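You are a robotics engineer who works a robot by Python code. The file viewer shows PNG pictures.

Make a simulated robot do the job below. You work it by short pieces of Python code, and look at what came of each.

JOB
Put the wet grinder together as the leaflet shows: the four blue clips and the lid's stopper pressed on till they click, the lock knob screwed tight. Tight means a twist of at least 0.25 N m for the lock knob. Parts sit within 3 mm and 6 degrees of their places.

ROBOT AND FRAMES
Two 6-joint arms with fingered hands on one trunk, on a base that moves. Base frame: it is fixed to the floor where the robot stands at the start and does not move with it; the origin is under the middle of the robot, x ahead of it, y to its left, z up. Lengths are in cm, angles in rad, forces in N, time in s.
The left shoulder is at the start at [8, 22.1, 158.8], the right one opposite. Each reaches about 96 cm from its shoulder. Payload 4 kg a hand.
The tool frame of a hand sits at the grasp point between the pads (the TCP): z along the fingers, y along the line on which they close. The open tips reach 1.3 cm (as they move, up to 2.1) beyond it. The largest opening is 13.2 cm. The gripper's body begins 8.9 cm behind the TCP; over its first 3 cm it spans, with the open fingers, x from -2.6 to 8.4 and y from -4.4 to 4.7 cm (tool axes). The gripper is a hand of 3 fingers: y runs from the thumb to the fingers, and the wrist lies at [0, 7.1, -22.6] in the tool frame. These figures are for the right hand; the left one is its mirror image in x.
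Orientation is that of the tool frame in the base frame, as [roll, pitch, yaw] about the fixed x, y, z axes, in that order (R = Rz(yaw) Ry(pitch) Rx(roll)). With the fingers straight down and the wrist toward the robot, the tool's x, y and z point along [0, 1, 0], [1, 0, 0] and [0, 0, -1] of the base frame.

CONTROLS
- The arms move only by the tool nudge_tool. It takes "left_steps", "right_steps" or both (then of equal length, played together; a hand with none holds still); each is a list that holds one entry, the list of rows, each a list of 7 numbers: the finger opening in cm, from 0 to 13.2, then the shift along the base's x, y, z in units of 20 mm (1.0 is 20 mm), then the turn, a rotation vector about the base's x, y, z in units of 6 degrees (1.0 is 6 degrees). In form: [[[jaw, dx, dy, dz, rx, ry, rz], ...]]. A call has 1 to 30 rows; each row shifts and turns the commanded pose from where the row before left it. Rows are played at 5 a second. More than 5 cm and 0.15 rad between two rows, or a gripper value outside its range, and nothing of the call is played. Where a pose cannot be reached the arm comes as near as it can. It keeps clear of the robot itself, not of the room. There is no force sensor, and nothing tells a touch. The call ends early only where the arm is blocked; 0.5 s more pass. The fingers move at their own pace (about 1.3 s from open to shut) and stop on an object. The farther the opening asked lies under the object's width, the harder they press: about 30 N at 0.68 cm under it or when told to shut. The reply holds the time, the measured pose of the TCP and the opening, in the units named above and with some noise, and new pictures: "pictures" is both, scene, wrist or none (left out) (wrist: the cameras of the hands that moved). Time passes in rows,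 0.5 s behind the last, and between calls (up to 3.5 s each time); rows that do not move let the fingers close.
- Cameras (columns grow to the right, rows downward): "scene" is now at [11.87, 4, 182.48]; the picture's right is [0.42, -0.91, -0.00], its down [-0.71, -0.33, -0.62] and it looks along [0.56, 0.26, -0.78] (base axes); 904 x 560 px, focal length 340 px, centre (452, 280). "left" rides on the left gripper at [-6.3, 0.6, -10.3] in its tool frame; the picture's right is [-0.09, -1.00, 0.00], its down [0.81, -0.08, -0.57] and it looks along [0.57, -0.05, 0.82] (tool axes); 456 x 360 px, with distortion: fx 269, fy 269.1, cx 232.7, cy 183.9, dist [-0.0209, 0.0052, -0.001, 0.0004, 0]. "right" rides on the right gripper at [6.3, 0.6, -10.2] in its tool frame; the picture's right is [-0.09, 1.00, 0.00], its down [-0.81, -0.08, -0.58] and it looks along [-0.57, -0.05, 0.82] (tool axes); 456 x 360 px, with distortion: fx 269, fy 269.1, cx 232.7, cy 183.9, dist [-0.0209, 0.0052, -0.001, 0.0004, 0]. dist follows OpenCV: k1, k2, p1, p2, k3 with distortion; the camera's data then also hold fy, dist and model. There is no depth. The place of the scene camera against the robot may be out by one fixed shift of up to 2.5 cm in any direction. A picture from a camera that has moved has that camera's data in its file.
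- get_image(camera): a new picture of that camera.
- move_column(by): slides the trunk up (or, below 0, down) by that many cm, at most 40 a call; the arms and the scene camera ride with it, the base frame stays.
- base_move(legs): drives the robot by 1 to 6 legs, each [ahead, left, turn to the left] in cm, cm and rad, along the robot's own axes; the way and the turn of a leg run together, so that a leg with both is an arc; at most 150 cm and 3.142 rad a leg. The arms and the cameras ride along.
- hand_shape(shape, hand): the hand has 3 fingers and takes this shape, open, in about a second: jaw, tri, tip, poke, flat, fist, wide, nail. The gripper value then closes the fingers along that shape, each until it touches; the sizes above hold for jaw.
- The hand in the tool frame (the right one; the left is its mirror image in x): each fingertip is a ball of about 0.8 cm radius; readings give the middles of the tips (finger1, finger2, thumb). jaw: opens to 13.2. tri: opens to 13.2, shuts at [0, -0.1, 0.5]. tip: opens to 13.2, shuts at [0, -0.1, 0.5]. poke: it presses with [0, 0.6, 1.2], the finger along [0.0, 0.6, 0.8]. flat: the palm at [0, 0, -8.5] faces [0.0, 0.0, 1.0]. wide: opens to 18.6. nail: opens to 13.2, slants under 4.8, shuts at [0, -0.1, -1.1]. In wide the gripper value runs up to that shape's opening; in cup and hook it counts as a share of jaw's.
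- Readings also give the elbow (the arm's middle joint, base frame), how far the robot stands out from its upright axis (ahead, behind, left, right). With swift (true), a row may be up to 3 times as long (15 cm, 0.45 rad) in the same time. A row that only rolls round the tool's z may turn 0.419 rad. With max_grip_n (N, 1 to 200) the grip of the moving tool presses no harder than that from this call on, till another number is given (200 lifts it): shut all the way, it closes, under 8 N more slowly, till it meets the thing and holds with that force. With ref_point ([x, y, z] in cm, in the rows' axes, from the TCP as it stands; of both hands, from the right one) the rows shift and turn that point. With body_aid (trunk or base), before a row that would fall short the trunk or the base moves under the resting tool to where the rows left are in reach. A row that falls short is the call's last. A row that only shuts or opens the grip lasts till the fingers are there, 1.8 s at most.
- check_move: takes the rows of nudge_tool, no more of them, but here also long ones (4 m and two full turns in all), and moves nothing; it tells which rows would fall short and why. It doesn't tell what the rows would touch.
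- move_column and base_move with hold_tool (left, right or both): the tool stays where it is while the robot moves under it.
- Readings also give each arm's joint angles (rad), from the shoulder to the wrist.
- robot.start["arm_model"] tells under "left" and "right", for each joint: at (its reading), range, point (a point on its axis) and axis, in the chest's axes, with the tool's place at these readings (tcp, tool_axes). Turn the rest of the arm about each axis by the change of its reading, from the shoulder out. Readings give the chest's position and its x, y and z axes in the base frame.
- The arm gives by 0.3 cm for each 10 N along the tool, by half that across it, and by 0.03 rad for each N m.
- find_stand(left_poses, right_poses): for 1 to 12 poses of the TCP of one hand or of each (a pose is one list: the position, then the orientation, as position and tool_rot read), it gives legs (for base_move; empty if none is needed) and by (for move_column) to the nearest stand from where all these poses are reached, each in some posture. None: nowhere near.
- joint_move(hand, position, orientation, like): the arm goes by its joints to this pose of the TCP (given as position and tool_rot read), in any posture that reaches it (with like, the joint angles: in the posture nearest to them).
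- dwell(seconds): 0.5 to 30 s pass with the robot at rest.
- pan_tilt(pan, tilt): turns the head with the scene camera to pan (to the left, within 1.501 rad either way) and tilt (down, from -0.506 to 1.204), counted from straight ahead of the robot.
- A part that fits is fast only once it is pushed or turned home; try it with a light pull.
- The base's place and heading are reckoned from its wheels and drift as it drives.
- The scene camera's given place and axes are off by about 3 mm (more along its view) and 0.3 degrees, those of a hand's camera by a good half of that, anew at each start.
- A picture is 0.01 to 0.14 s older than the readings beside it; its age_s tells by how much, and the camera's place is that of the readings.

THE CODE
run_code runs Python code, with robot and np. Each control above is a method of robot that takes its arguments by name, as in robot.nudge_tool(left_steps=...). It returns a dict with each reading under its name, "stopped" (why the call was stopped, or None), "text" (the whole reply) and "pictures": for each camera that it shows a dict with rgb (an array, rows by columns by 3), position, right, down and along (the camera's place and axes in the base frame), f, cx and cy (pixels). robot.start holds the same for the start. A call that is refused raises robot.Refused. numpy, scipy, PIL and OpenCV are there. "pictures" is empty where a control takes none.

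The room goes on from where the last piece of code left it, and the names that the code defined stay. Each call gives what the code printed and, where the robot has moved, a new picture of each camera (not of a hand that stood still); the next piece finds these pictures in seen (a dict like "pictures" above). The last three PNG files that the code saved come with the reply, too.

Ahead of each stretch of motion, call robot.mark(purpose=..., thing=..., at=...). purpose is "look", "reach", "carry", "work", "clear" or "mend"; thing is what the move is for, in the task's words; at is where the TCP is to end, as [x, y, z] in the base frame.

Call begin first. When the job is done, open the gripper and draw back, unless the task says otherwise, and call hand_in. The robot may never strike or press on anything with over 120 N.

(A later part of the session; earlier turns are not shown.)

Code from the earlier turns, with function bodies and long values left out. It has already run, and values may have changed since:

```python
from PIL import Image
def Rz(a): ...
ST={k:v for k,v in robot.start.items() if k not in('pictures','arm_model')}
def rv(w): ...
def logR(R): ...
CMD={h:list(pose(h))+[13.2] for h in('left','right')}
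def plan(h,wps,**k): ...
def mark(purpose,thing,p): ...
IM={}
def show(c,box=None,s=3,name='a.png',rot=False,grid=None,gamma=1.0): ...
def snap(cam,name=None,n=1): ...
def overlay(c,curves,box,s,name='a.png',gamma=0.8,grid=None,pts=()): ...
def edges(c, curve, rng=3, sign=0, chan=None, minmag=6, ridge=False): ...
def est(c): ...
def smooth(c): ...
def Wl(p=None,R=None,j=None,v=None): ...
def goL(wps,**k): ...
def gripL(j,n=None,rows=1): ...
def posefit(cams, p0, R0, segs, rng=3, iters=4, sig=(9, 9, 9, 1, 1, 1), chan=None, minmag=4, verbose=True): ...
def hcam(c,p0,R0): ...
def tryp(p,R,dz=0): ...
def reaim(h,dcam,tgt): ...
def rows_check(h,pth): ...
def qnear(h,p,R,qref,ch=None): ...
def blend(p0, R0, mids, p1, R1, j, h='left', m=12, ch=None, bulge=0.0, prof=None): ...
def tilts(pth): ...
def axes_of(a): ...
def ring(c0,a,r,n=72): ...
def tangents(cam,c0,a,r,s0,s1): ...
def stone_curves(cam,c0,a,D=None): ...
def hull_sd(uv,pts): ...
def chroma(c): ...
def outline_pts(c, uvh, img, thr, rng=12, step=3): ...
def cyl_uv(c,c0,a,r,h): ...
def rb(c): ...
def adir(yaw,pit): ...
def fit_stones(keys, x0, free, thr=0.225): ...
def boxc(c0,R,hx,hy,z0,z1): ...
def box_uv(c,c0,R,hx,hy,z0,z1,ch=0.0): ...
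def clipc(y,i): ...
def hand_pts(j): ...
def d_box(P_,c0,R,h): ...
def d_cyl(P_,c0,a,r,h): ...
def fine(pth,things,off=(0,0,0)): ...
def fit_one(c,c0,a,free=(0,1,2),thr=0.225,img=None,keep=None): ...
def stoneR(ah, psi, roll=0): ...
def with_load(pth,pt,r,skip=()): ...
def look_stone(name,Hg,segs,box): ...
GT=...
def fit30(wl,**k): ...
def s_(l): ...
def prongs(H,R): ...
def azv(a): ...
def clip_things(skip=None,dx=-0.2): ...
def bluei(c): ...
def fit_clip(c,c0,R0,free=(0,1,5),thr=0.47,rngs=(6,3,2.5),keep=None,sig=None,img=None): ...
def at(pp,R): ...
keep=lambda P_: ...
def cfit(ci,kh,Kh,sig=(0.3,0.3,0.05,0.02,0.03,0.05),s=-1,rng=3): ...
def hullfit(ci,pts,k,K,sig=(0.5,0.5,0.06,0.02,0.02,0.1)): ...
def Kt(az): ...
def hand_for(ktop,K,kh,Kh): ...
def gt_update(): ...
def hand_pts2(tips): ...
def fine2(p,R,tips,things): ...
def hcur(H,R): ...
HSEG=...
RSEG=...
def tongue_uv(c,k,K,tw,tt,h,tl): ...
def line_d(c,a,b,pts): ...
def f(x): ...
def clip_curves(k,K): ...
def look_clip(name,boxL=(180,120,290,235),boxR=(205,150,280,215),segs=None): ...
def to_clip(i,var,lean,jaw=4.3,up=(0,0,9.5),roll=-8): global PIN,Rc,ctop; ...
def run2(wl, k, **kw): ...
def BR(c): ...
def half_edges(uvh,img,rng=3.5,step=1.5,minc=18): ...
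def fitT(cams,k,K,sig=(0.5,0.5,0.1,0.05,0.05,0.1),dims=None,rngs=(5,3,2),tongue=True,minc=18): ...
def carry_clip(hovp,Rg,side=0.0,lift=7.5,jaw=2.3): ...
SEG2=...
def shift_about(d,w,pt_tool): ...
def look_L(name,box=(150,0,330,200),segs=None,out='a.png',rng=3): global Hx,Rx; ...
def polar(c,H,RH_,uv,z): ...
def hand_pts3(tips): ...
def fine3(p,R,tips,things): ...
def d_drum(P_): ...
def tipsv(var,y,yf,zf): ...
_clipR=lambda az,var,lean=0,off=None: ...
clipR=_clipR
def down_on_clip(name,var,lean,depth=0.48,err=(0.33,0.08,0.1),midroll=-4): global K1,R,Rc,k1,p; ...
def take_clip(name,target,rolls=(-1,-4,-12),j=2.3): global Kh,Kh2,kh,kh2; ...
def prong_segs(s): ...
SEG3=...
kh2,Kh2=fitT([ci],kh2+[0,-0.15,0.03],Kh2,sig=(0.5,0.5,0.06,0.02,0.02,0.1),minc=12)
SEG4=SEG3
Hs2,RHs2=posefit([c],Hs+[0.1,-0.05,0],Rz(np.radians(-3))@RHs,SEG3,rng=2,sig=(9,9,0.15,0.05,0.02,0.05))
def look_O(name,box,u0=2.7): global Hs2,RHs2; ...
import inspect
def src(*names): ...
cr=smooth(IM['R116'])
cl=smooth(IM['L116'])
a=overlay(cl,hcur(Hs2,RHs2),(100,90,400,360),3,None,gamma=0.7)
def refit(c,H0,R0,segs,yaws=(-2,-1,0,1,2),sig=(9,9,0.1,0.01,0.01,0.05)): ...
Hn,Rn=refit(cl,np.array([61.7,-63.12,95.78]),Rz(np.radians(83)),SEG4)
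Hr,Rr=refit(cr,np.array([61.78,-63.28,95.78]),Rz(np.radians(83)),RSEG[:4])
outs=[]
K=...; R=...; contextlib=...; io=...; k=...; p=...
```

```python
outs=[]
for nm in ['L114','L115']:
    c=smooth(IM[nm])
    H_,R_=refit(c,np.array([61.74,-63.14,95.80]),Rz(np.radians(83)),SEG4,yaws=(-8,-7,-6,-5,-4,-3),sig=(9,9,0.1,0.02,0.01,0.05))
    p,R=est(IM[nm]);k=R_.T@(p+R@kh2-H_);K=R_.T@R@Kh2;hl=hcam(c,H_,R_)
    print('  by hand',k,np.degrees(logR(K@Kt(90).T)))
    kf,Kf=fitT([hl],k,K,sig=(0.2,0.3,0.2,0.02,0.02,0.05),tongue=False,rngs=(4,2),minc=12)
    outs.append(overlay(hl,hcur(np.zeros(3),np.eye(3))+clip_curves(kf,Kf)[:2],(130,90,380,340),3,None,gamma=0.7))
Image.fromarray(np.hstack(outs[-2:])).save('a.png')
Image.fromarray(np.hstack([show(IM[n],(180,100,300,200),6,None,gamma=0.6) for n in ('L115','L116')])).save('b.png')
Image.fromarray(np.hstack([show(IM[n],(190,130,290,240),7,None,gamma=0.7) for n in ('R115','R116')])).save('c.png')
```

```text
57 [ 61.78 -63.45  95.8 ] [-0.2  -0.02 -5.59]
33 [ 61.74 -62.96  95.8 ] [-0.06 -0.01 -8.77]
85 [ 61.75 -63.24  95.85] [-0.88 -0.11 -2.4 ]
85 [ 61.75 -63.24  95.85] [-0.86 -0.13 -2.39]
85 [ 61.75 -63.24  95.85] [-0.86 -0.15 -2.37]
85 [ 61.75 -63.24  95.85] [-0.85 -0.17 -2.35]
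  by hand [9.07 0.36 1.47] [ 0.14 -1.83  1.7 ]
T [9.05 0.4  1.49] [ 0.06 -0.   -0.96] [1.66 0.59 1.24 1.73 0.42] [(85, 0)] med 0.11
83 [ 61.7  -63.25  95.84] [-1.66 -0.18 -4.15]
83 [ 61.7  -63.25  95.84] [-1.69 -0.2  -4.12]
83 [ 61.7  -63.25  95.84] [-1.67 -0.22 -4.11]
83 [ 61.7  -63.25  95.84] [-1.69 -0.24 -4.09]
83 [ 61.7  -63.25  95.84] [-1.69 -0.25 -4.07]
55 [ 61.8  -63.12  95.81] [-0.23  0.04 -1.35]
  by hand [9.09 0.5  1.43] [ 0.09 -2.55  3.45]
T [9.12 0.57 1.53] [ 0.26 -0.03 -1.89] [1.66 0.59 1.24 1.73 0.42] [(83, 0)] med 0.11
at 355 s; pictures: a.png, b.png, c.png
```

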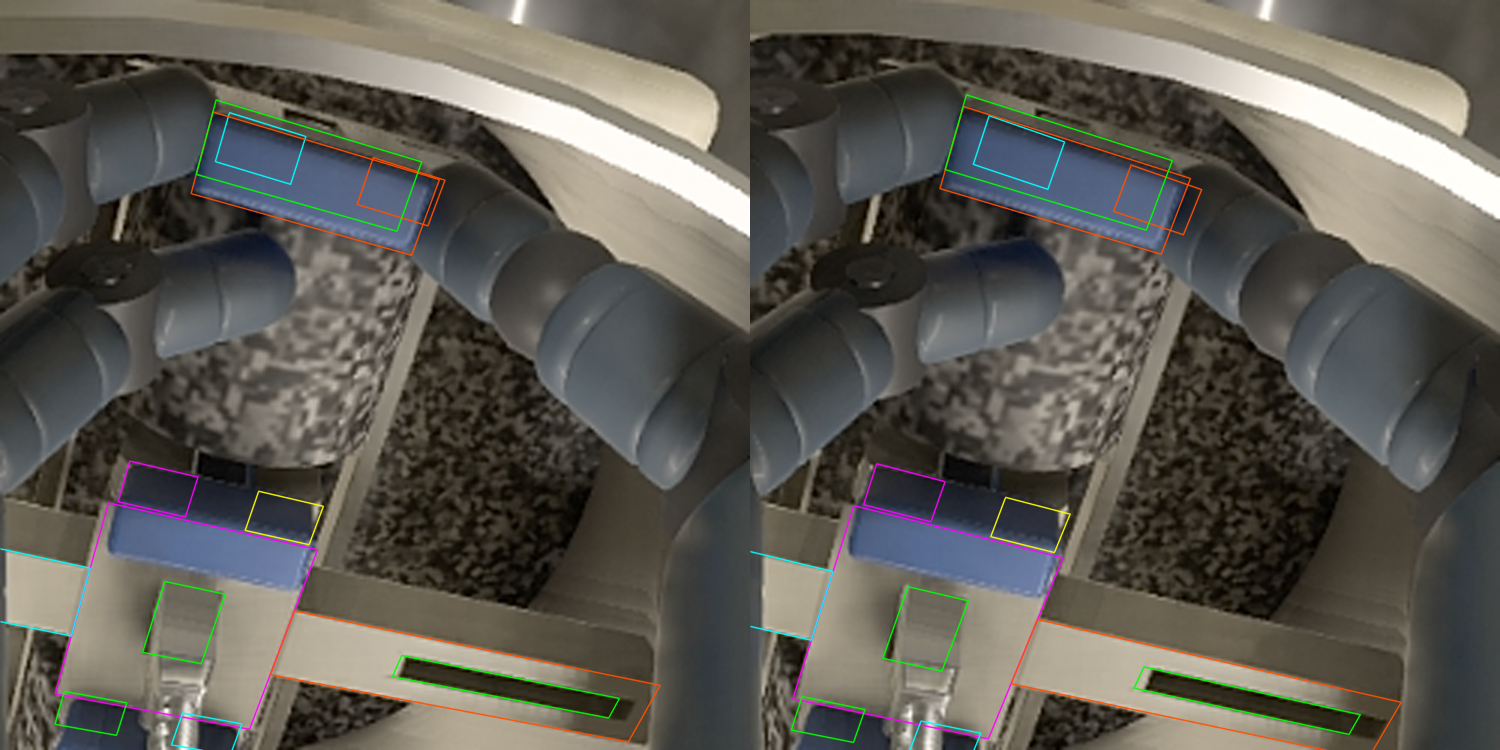

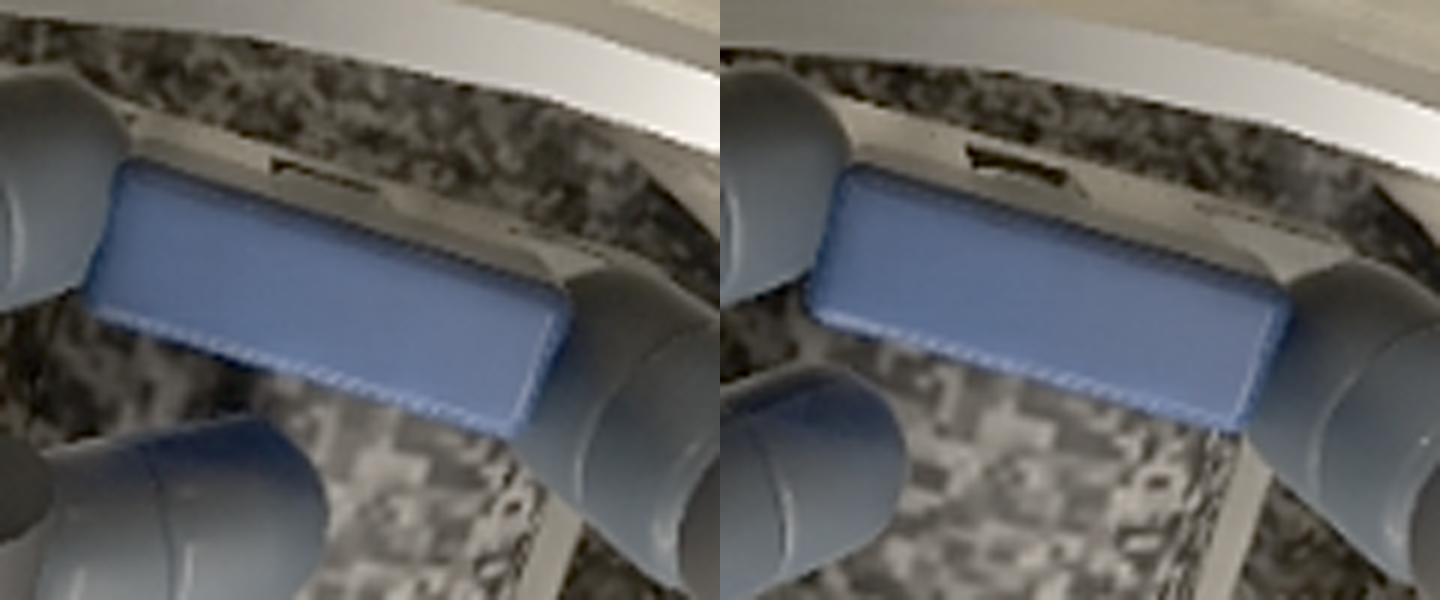

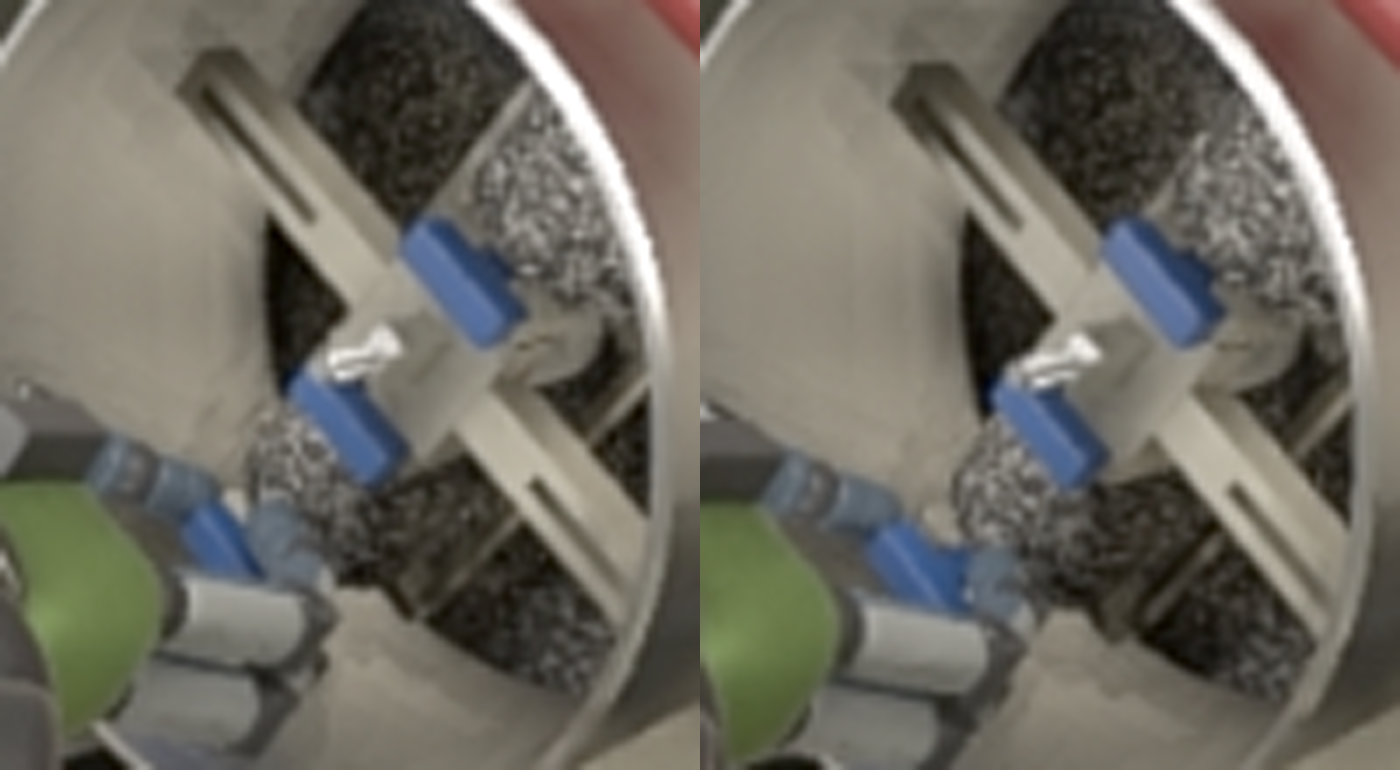

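```python
Hs2,RHs2=Hn.copy(),Rn.copy()
def look_O(name,box,right=True,yaws=(-1.5,0,1.5),segs=None):
    global Hs2,RHs2
    cl=snap('left','L'+name,3)
    if right: snap('right','R'+name,3)
    c=smooth(cl);p,R=est(cl);yaw=np.arctan2(RHs2[1,0],RHs2[0,0])
    with contextlib.redirect_stdout(io.StringIO()):
        Hs2,RHs2=refit(c,np.r_[Hs2[:2],95.8],Rz(yaw),segs or SEG4,yaws=yaws,sig=(9,9,0.1,0.015,0.015,0.05))
    hl=hcam(c,Hs2,RHs2);k=RHs2.T@(p+R@kh2-Hs2);K=RHs2.T@R@Kh2
    print('holder',Hs2,np.degrees(logR(RHs2@Rz(np.radians(83)).T)))
    print('by hand',k,'turn',np.degrees(logR(K@Kt(90).T)),'err',p-CMD['left'][0],ST['left_fingertips'])
    kf,Kf=fitT([hl],k,K,sig=(0.2,0.3,0.2,0.02,0.02,0.05),tongue=False,rngs=(4,2),minc=12)
    overlay(hl,hcur(np.zeros(3),np.eye(3))+clip_curves(kf,Kf),box,int(1000/(box[2]-box[0])),'a.png',gamma=0.7);return hl,k,K
c0=CMD['left'][0].copy();tp=c0+RHs2@[-0.1,0,1.5]
mark('mend','blue clip',tp)
goL([Wl(tp,None,None,0.5)],skip=('gdrum','shaft'),minclr=0.0)
hl,k,K=look_O('117',(130,90,380,340))
```

```text
left rows 6 ikerr 0.00@1 margins [1.48 1.42 0.58 2.05 0.7  0.98] maxdq 0.02 qend [-0.39  0.73  0.69 -0.8  -1.31 -2.02] {}
left at [ 62.73 -54.97  98.96] err [0.19 0.04 0.11] rot [ 0.3  -0.11 -0.06] jaw 2.47 t 357.1
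holder [ 61.7  -63.13  95.85] [0.3  0.03 0.61]
by hand [9.07 0.03 3.41] turn [-0.12 -1.01 -1.14] err [0.19 0.15 0.1 ] [[-1.21, 2.36, 0.64], [1.17, 1.67, 0.47], [-0.01, -2.16, 0.3]]
T [9.07 0.13 3.42] [-0.16  0.05 -1.24] [1.66 0.59 1.24 1.73 0.42] [(85, 0)] med 0.12
at 357 s; pictures: scene, left, a.png
```

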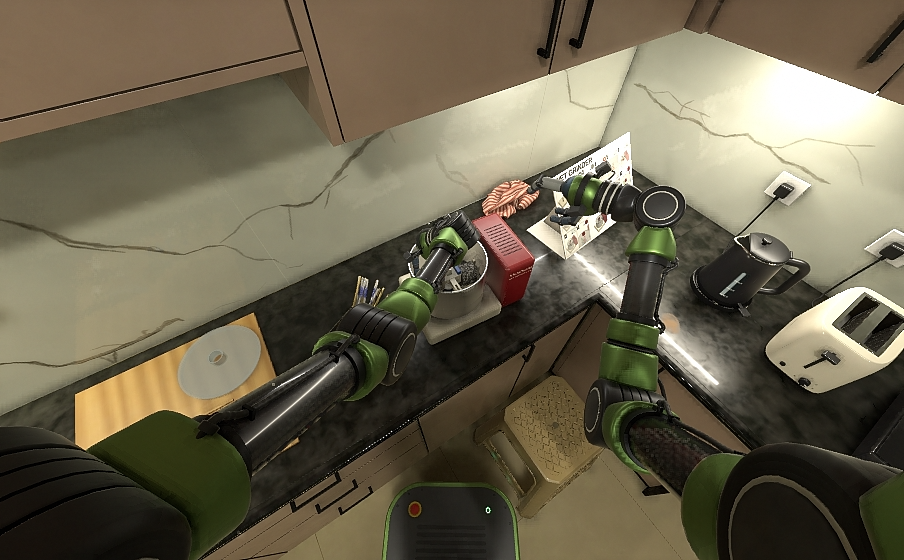

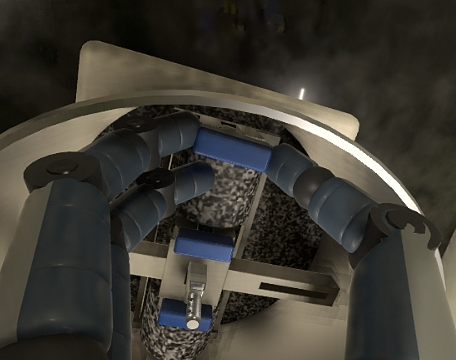

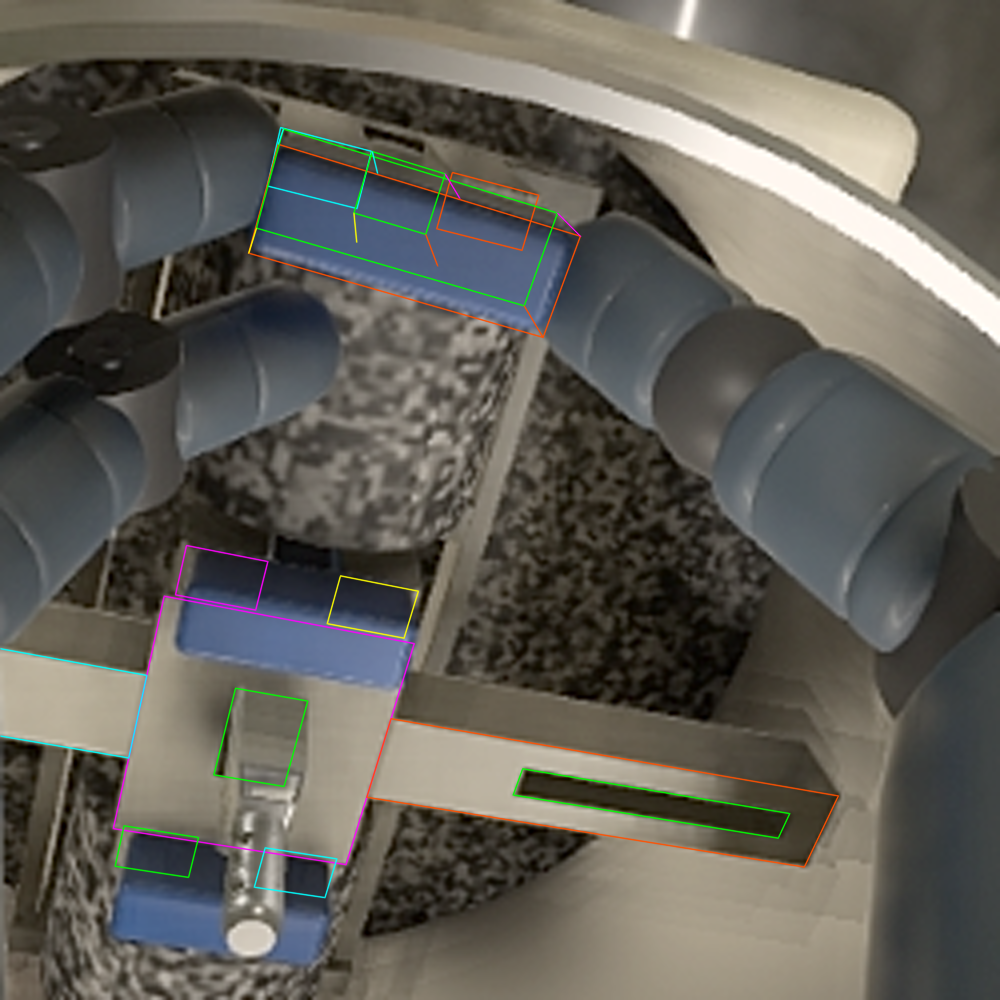

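```python
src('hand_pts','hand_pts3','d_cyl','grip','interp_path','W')
print(GT.keys())
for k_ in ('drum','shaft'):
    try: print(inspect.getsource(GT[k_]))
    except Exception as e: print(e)
for j in (0,0.8,2.4,3.5):
    nm,Pt,r=hand_pts(j);print(j,[(nm[i],Pt[i].round(2).tolist(),r[i]) for i in range(len(nm)) if i%23 in(0,22)])
for n in ('L112','L113','L114','L115','L116'):
    p,R=est(IM[n]);print(n,fine3(p,R,IM[n]['tips'],{k:GT[k] for k in('drum','stones','forks')}))
```

```text
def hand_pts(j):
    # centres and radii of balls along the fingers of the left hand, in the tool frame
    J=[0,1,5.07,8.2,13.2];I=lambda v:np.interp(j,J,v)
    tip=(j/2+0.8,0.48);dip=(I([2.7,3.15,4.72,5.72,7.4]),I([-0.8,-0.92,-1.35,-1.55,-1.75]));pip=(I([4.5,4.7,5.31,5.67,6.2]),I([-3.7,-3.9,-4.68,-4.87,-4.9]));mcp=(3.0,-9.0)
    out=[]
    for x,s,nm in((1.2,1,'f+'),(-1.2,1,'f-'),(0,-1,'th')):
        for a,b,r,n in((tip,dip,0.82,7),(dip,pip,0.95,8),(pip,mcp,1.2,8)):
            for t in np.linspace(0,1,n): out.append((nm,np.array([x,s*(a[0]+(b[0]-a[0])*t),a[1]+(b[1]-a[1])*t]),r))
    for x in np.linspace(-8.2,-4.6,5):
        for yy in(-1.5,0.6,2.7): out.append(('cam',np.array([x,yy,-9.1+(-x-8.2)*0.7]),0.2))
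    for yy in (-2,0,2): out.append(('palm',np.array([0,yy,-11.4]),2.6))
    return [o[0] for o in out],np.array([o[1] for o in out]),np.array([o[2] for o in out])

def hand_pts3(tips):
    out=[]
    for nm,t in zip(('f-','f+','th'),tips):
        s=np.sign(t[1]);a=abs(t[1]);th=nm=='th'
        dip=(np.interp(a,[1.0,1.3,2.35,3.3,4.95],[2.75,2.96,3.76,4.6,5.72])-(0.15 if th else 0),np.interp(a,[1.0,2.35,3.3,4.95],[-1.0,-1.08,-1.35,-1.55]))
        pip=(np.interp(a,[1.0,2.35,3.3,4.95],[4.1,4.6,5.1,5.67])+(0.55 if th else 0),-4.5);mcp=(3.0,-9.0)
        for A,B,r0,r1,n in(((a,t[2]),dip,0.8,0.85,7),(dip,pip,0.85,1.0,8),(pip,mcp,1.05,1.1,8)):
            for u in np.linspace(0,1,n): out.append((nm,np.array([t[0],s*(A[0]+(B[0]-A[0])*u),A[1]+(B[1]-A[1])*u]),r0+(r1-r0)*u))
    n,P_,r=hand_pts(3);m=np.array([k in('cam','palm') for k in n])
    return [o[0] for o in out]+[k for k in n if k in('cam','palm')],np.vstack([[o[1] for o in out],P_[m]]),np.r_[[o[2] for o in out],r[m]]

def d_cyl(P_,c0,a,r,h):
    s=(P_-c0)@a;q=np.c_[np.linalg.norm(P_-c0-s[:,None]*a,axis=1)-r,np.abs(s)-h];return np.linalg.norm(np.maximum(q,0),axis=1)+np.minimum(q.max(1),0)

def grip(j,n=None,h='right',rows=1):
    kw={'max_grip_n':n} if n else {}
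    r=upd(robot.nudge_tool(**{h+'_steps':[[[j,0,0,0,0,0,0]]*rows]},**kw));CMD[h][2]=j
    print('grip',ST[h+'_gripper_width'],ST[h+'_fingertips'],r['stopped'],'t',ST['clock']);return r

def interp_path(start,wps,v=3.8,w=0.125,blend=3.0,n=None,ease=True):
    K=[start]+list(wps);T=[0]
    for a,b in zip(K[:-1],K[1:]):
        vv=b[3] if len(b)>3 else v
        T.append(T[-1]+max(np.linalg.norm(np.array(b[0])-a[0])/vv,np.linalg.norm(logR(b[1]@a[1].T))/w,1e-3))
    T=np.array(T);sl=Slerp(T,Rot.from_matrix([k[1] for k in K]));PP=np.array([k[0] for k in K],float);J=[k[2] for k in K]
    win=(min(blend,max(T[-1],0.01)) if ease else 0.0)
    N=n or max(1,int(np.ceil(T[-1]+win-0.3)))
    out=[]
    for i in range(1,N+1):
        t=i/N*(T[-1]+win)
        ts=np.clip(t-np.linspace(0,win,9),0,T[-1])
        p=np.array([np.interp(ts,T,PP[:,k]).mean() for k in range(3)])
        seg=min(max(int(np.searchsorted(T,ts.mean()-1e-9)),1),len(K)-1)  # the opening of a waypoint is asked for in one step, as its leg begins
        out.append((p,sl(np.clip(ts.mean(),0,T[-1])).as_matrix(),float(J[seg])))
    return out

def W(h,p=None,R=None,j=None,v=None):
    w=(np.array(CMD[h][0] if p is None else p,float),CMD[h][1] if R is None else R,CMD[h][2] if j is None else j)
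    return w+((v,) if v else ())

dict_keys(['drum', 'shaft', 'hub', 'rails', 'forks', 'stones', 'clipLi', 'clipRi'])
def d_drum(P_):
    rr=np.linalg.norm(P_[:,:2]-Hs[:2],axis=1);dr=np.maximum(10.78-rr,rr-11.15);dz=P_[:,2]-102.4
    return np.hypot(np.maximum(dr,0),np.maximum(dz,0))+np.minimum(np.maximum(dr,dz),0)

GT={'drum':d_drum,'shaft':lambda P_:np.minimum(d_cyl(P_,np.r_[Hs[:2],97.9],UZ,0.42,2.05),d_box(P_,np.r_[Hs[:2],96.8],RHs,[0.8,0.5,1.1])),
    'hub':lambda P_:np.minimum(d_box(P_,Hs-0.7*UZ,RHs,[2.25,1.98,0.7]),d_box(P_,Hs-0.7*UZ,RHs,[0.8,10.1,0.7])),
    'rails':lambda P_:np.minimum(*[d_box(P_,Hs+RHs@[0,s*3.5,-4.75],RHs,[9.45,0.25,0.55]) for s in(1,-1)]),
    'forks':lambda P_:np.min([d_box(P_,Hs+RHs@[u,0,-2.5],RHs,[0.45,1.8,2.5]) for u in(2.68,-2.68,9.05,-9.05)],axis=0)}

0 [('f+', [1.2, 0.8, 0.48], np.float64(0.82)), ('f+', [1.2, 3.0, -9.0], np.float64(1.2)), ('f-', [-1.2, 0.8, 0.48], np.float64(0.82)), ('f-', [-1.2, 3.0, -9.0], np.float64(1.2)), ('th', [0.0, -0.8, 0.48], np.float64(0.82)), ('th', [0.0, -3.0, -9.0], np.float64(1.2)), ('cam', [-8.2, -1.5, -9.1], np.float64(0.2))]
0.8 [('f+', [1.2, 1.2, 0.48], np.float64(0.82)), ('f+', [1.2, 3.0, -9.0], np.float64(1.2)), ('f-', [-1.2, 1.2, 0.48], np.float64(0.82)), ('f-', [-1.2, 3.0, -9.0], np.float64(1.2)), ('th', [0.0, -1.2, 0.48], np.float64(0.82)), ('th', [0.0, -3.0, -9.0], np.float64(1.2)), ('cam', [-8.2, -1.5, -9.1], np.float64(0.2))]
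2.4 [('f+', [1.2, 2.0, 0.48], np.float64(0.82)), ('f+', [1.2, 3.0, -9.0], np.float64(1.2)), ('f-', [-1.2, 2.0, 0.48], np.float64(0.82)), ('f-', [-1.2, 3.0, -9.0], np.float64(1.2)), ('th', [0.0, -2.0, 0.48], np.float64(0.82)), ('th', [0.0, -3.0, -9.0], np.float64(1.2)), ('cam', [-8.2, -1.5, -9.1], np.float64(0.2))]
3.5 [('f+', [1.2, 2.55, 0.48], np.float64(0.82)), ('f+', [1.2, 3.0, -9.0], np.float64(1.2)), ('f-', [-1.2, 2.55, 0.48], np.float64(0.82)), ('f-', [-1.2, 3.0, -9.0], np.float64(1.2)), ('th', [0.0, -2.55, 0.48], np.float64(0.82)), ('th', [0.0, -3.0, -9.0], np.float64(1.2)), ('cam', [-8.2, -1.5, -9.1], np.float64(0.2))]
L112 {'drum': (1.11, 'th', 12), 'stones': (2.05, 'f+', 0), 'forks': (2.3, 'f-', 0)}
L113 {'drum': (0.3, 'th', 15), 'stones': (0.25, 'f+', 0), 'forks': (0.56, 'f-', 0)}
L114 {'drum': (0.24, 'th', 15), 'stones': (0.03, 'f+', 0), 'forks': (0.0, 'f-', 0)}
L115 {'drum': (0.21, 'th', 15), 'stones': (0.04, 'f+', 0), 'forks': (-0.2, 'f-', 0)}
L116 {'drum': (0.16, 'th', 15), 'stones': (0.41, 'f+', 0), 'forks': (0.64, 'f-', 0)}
at 357 s; pictures: none, as the robot has not moved
```

```python
Hs=np.r_[Hs2[:2],95.8];HYAW=np.degrees(np.arctan2(RHs2[1,0],RHs2[0,0]));RHs=Rz(np.radians(HYAW));print(Hs,HYAW)
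def press_pose(s,j,off,lean,ztop=1.24,u0=9.08,tz=(0.5,0.4),pitch=None):
    # s=+1 outer left (finger x=-1.2), s=-1 outer right (finger x=+1.2); both tips level on the clip's top
    var=-s;R=clipR(HYAW+90,var,lean,off);f=np.array([1.2*var,j/2+0.8,tz[0]]);t=np.array([0,-(j/2+0.9),tz[1]])
    d=R@(f-t);a=-np.arctan2(d[2],d@RHs[:,1]) if pitch is None else np.radians(pitch)
    R=rv(RHs[:,0]*a)@R
    p=Hs+RHs@[s*u0,0,ztop+0.8]-R@(f+t)/2
    return p,R,np.array([f*[-1,1,1] if var>0 else f,f*[-1,1,1] if var<0 else f,t]),np.degrees(a)
p0,R0=est(IM['L117'])
print('now',np.degrees(logR(RHs.T@R0@clipR(HYAW+90,-1,16,11.7).T@RHs)))
for j in (0.3,0.8):
  for off in (11.7,17,22):
    for lean in (10,13,16):
        p,R,tips,a=press_pose(1,j,off,lean)
        uv=(p+tips@R.T-Hs)@RHs
        print(j,off,lean,'pitch %.1f'%a,uv[[0,2],:2].round(2).tolist(),{k:v[:2] for k,v in fine3(p,R,tips,{k:GT[k] for k in('drum','stones','shaft')}).items()},[t[0][2] for t in tryp(p-[0.28,0.03,0.8],R)])
```

```text
[ 61.7  -63.13  95.8 ] 83.6073631301279
now [ 0.27 -0.82 -1.28]
0.3 11.7 10 pitch -0.9 [[9.47, 1.1], [8.69, -1.1]] {'drum': (0.12, 'th'), 'stones': (1.05, 'f+'), 'shaft': (5.25, 'f+')} [0.84]
0.3 11.7 13 pitch -2.0 [[9.47, 1.1], [8.69, -1.1]] {'drum': (0.38, 'th'), 'stones': (0.94, 'f+'), 'shaft': (5.17, 'f+')} [0.76]
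0.3 11.7 16 pitch -3.0 [[9.46, 1.1], [8.7, -1.1]] {'drum': (0.45, 'f-'), 'stones': (0.83, 'f+'), 'shaft': (5.08, 'f+')} [0.67]
0.3 17 10 pitch 0.0 [[9.37, 1.13], [8.79, -1.13]] {'drum': (-0.23, 'th'), 'stones': (1.03, 'f+'), 'shaft': (4.99, 'f+')} [0.77]
0.3 17 13 pitch -0.7 [[9.37, 1.13], [8.79, -1.13]] {'drum': (0.02, 'th'), 'stones': (0.92, 'f+'), 'shaft': (4.89, 'f+')} [0.68]
0.3 17 16 pitch -1.5 [[9.36, 1.13], [8.8, -1.13]] {'drum': (0.27, 'th'), 'stones': (0.81, 'f+'), 'shaft': (4.77, 'f+')} [0.56]
0.3 22 10 pitch 0.9 [[9.27, 1.15], [8.89, -1.15]] {'drum': (-0.5, 'th'), 'stones': (1.02, 'f+'), 'shaft': (4.74, 'f+')} [0.69]
0.3 22 13 pitch 0.4 [[9.27, 1.15], [8.89, -1.15]] {'drum': (-0.27, 'th'), 'stones': (0.91, 'f+'), 'shaft': (4.62, 'f+')} [0.58]
0.3 22 16 pitch -0.1 [[9.27, 1.15], [8.89, -1.15]] {'drum': (-0.04, 'th'), 'stones': (0.81, 'f+'), 'shaft': (4.42, 'f+')} [0.4]
0.8 11.7 10 pitch -0.4 [[9.42, 1.35], [8.74, -1.35]] {'drum': (0.02, 'th'), 'stones': (1.08, 'f+'), 'shaft': (5.26, 'f+')} [0.83]
0.8 11.7 13 pitch -1.1 [[9.42, 1.35], [8.74, -1.35]] {'drum': (0.27, 'th'), 'stones': (0.97, 'f+'), 'shaft': (5.2, 'f+')} [0.75]
0.8 11.7 16 pitch -1.9 [[9.41, 1.35], [8.75, -1.35]] {'drum': (0.47, 'f-'), 'stones': (0.86, 'f+'), 'shaft': (5.1, 'f+')} [0.65]
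0.8 17 10 pitch 0.5 [[9.29, 1.37], [8.87, -1.37]] {'drum': (-0.32, 'th'), 'stones': (1.05, 'f+'), 'shaft': (4.99, 'f+')} [0.76]
0.8 17 13 pitch 0.1 [[9.29, 1.37], [8.87, -1.37]] {'drum': (-0.09, 'th'), 'stones': (0.94, 'f+'), 'shaft': (4.89, 'f+')} [0.67]
0.8 17 16 pitch -0.4 [[9.29, 1.37], [8.87, -1.37]] {'drum': (0.14, 'th'), 'stones': (0.83, 'f+'), 'shaft': (4.78, 'f+')} [0.54]
0.8 22 10 pitch 1.4 [[9.18, 1.38], [8.98, -1.38]] {'drum': (-0.59, 'th'), 'stones': (1.03, 'f+'), 'shaft': (4.73, 'f+')} [0.68]
0.8 22 13 pitch 1.2 [[9.18, 1.38], [8.98, -1.38]] {'drum': (-0.39, 'th'), 'stones': (0.92, 'f+'), 'shaft': (4.62, 'f+')} [0.56]
0.8 22 16 pitch 1.0 [[9.18, 1.38], [8.98, -1.38]] {'drum': (-0.18, 'th'), 'stones': (0.81, 'f+'), 'shaft': (4.42, 'f+')} [0.34]
at 357 s; pictures: none, as the robot has not moved
```

```python
c0=CMD['left'][0].copy();tp=c0+RHs@[0.03,-0.05,1.62-3.42]
Rn_=rv(np.radians([0,0,1.2]))@CMD['left'][1];tp=tp+CMD['left'][1]@kh2-Rn_@kh2
mark('carry','blue clip',tp)
goL([Wl(tp,Rn_,None,0.45)],skip=('gdrum','shaft'),minclr=0.0)
hl,k,K=look_O('118',(130,90,380,340),right=False)
```

```text
left rows 7 ikerr 0.00@3 margins [1.48 1.38 0.51 2.04 0.7  0.99] maxdq 0.04 qend [-0.39  0.78  0.54 -0.83 -1.25 -1.93] {}
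left at [ 62.88 -54.95  97.12] err [0.27 0.04 0.07] rot [ 0.4   0.01 -0.26] jaw 2.59 t 359.0
holder [ 61.73 -63.12  95.82] [ 0.38 -0.06  0.58]
by hand [ 9.   -0.06  1.62] turn [ 0.03 -1.02 -0.21] err [0.23 0.08 0.1 ] [[-1.21, 2.36, 0.64], [1.21, 1.28, 0.3], [-0.04, -2.11, 0.33]]
T [8.97 0.09 1.65] [-0.23  0.04 -2.19] [1.66 0.59 1.24 1.73 0.42] [(82, 0)] med 0.13
at 359 s; pictures: scene, left, a.png
```

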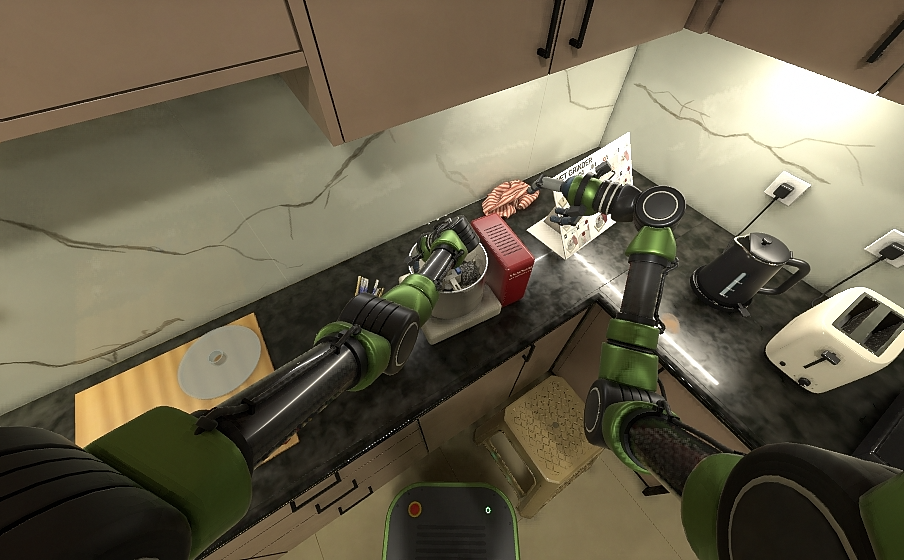

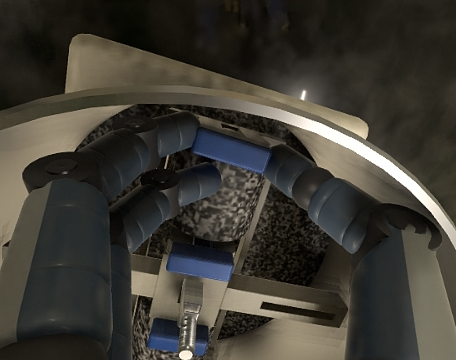

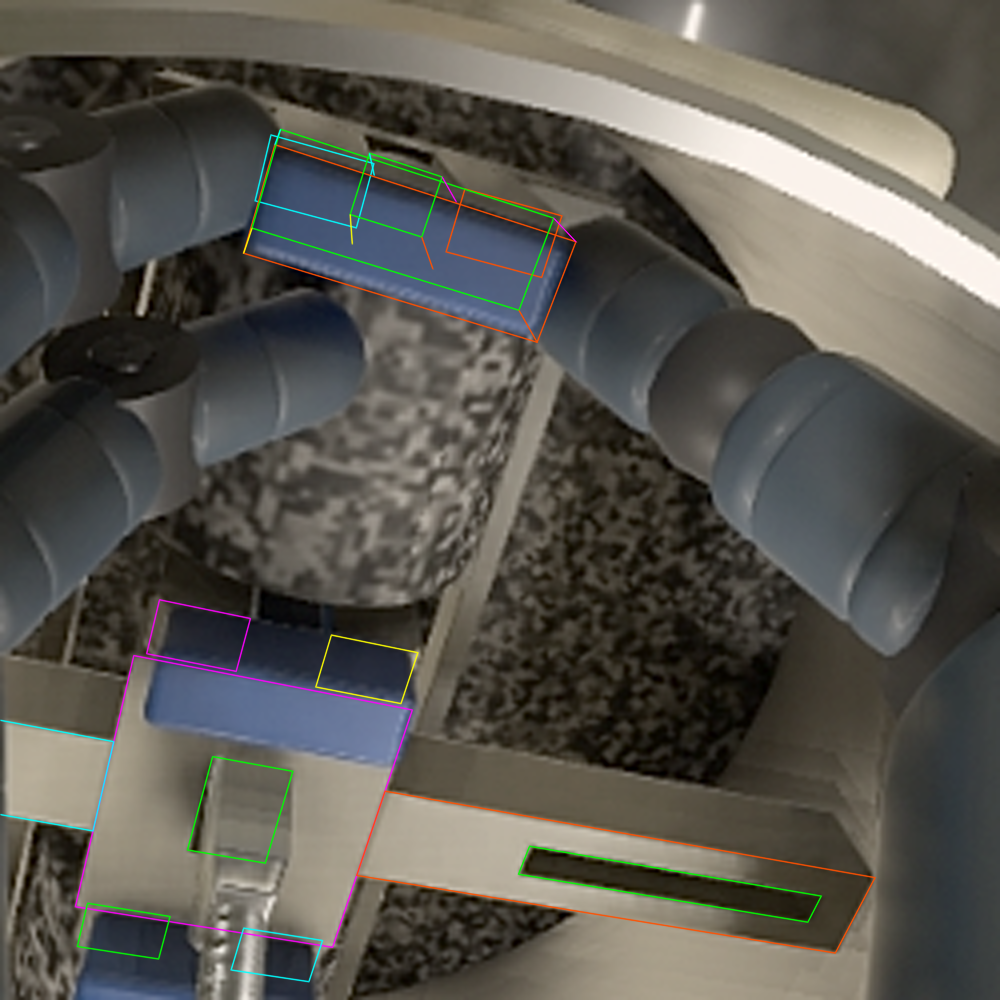

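```python
mark('clear','blue clip',CMD['left'][0])
gripL(3.5)
cl=snap('left','L119',3);cr=snap('right','R119',3);c=smooth(cl)
with contextlib.redirect_stdout(io.StringIO()):
    Hs2,RHs2=refit(c,np.r_[Hs2[:2],95.8],RHs,SEG4,yaws=(-1,0,1),sig=(9,9,0.1,0.015,0.015,0.05))
print('holder',Hs2,np.degrees(logR(RHs2@Rz(np.radians(83)).T)))
hl=hcam(c,Hs2,RHs2)
kf,Kf=fitT([hl],np.array([9.0,0.05,1.5]),Kt(90),sig=(0.3,0.3,0.4,0.03,0.03,0.05),tongue=False,rngs=(4,2),minc=12)
overlay(hl,hcur(np.zeros(3),np.eye(3))+clip_curves(kf,Kf)[:6],(130,90,380,340),4,'a.png',gamma=0.7);
hr=hcam(smooth(cr),Hr,Rr)
overlay(hr,clip_curves(np.array([9.06,0,1.24]),Kt(90))[:6]+clip_curves(np.array([2.7,0,1.24]),Kt(90))[:6],(200,160,270,230),14,'b.png',gamma=0.7);
```

```text
grip 3.46 [[-1.22, 2.62, 0.55], [1.22, 2.46, 0.53], [0.0, -2.62, 0.35]] None t 360.3
holder [ 61.73 -63.1   95.83] [0.47 0.01 0.57]
T [ 9.04 -0.04  1.22] [ 1.21  6.97 -1.11] [1.66 0.59 1.24 1.73 0.42] [(121, 0)] med 0.38
at 360 s; pictures: scene, left, a.png, b.png
```

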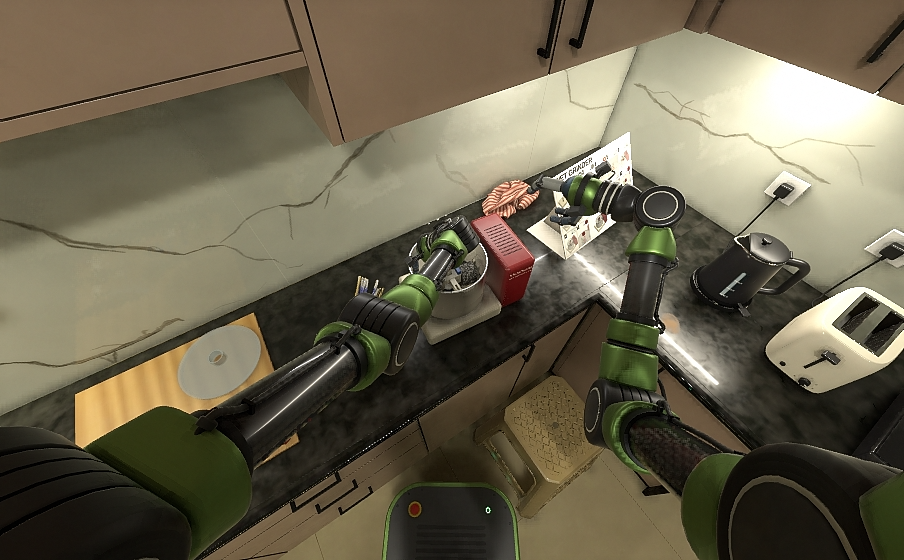

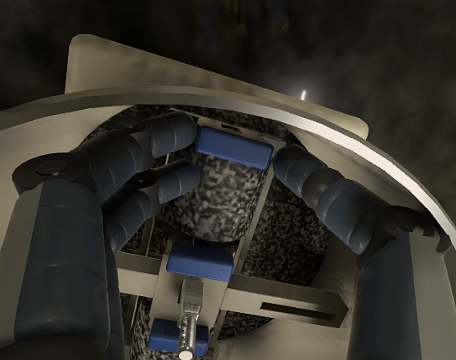

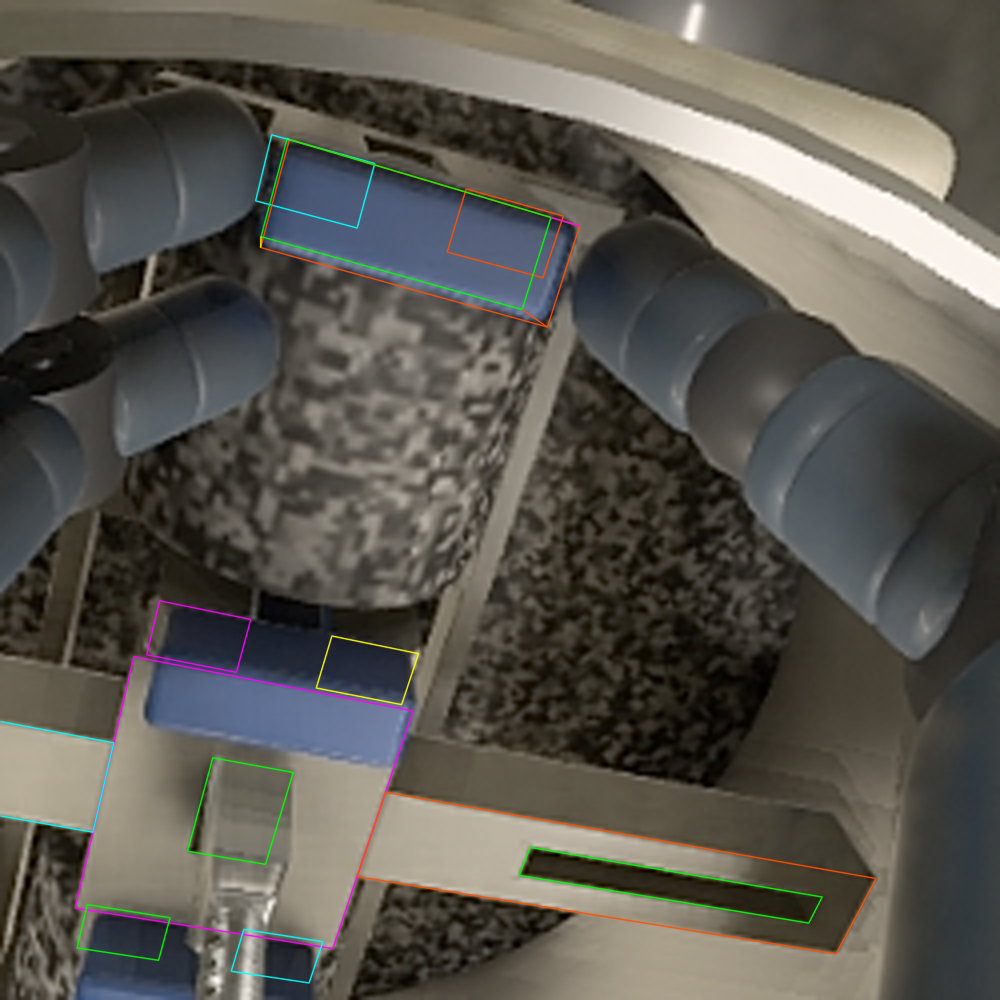

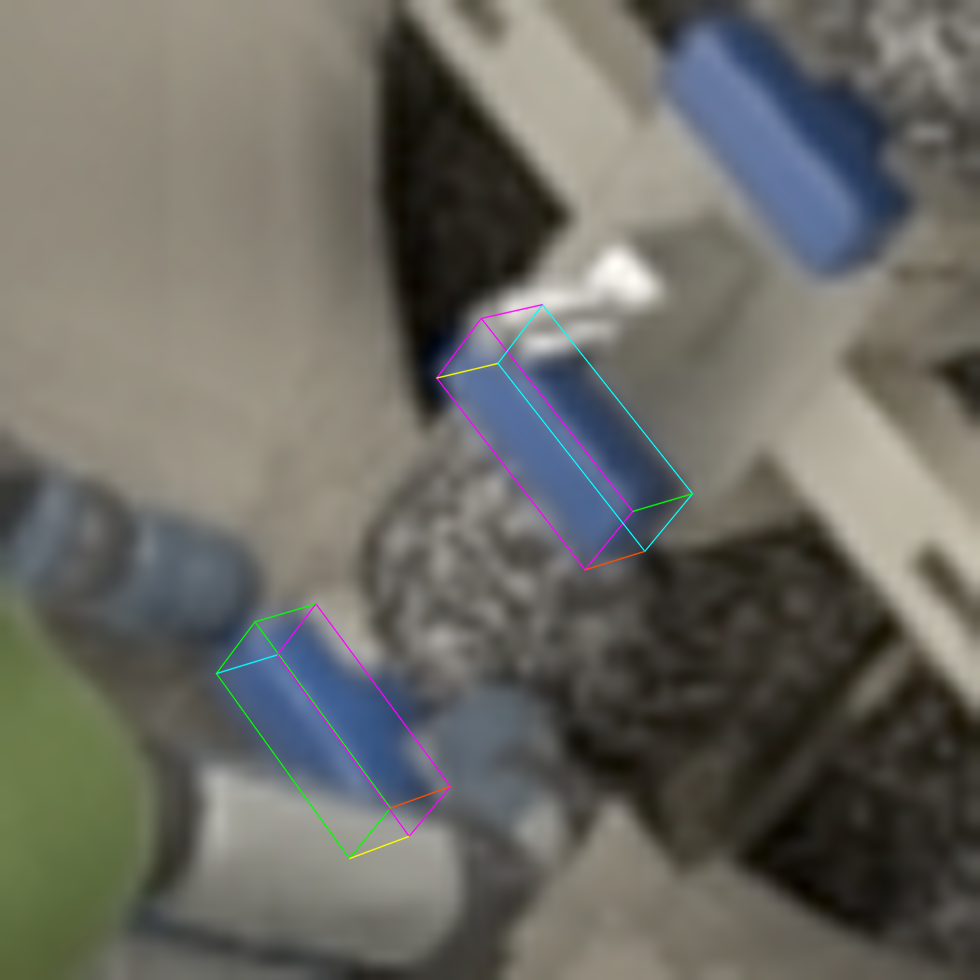

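```python
kf,Kf=fitT([hl],np.array([9.0,0.0,1.25]),Kt(90),sig=(0.3,0.3,0.05,0.003,0.003,0.05),tongue=False,rngs=(4,2),minc=12)
Hs=np.r_[Hs2[:2],95.8];ERR=np.array([0.26,0.05,0.08])
pP,RP,tipsP,a=press_pose(1,0.5,14,16,ztop=1.24,u0=9.05)
print(a,((pP+tipsP@RP.T-Hs)@RHs).round(2))
c0=CMD['left'][0].copy();hov=pP-ERR+[0,0,0.3];print(hov-c0)
wl=[Wl(c0+[0,-0.05,0.7],None,None,0.5),Wl(hov,RP,None,0.5)]
fine(plan('left',wl),{k:GT[k] for k in('drum','stones')},ERR)
mark('reach','blue clip',hov)
goL(wl,skip=('gdrum','shaft'),minclr=0.0);gripL(0.5,200)
cl=snap('left','L120',3);c=smooth(cl);p,R=est(cl)
with contextlib.redirect_stdout(io.StringIO()):
    Hs2,RHs2=refit(c,np.r_[Hs2[:2],95.8],RHs,SEG4,yaws=(-1,0,1),sig=(9,9,0.1,0.015,0.015,0.05))
print('holder',Hs2,np.degrees(logR(RHs2@Rz(np.radians(83)).T)));print('tips',((p+cl['tips']@R.T-Hs2)@RHs2).round(2))
hl=hcam(c,Hs2,RHs2)
overlay(hl,hcur(np.zeros(3),np.eye(3))+clip_curves(kf,Kf)[:6],(130,90,380,340),4,'a.png',gamma=0.7);
```

```text
T [ 9.04 -0.01  1.27] [-0.01  0.   -0.8 ] [1.66 0.59 1.24 1.73 0.42] [(88, 0)] med 0.11
-1.844946609137982 [[ 9.37  1.21  2.04]
 [ 7.13  0.61  1.42]
 [ 8.73 -1.21  2.04]]
[-0.12  0.13  1.28]
{'drum': (-0.02, 'th', 4), 'stones': (0.42, 'f+', 0)}
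left rows 5 ikerr 0.00@4 margins [1.47 1.39 0.52 2.02 0.68 1.05] maxdq 0.05 qend [-0.4   0.72  0.68 -0.85 -1.32 -1.93] {}
left at [ 62.67 -54.76  98.57] err [0.18 0.09 0.24] rot [ 0.19 -0.31 -0.05] jaw 3.41 t 361.7
grip 0.51 [[-1.29, 0.86, 0.54], [1.19, 0.98, 0.39], [0.05, -0.9, 0.32]] None t 363.0
holder [ 61.78 -63.1   95.85] [ 0.28 -0.09 -1.88]
tips [[ 9.52  1.6   2.31]
 [ 7.16  1.    1.8 ]
 [ 8.7  -0.47  2.35]]
at 363 s; pictures: scene, left, a.png
```

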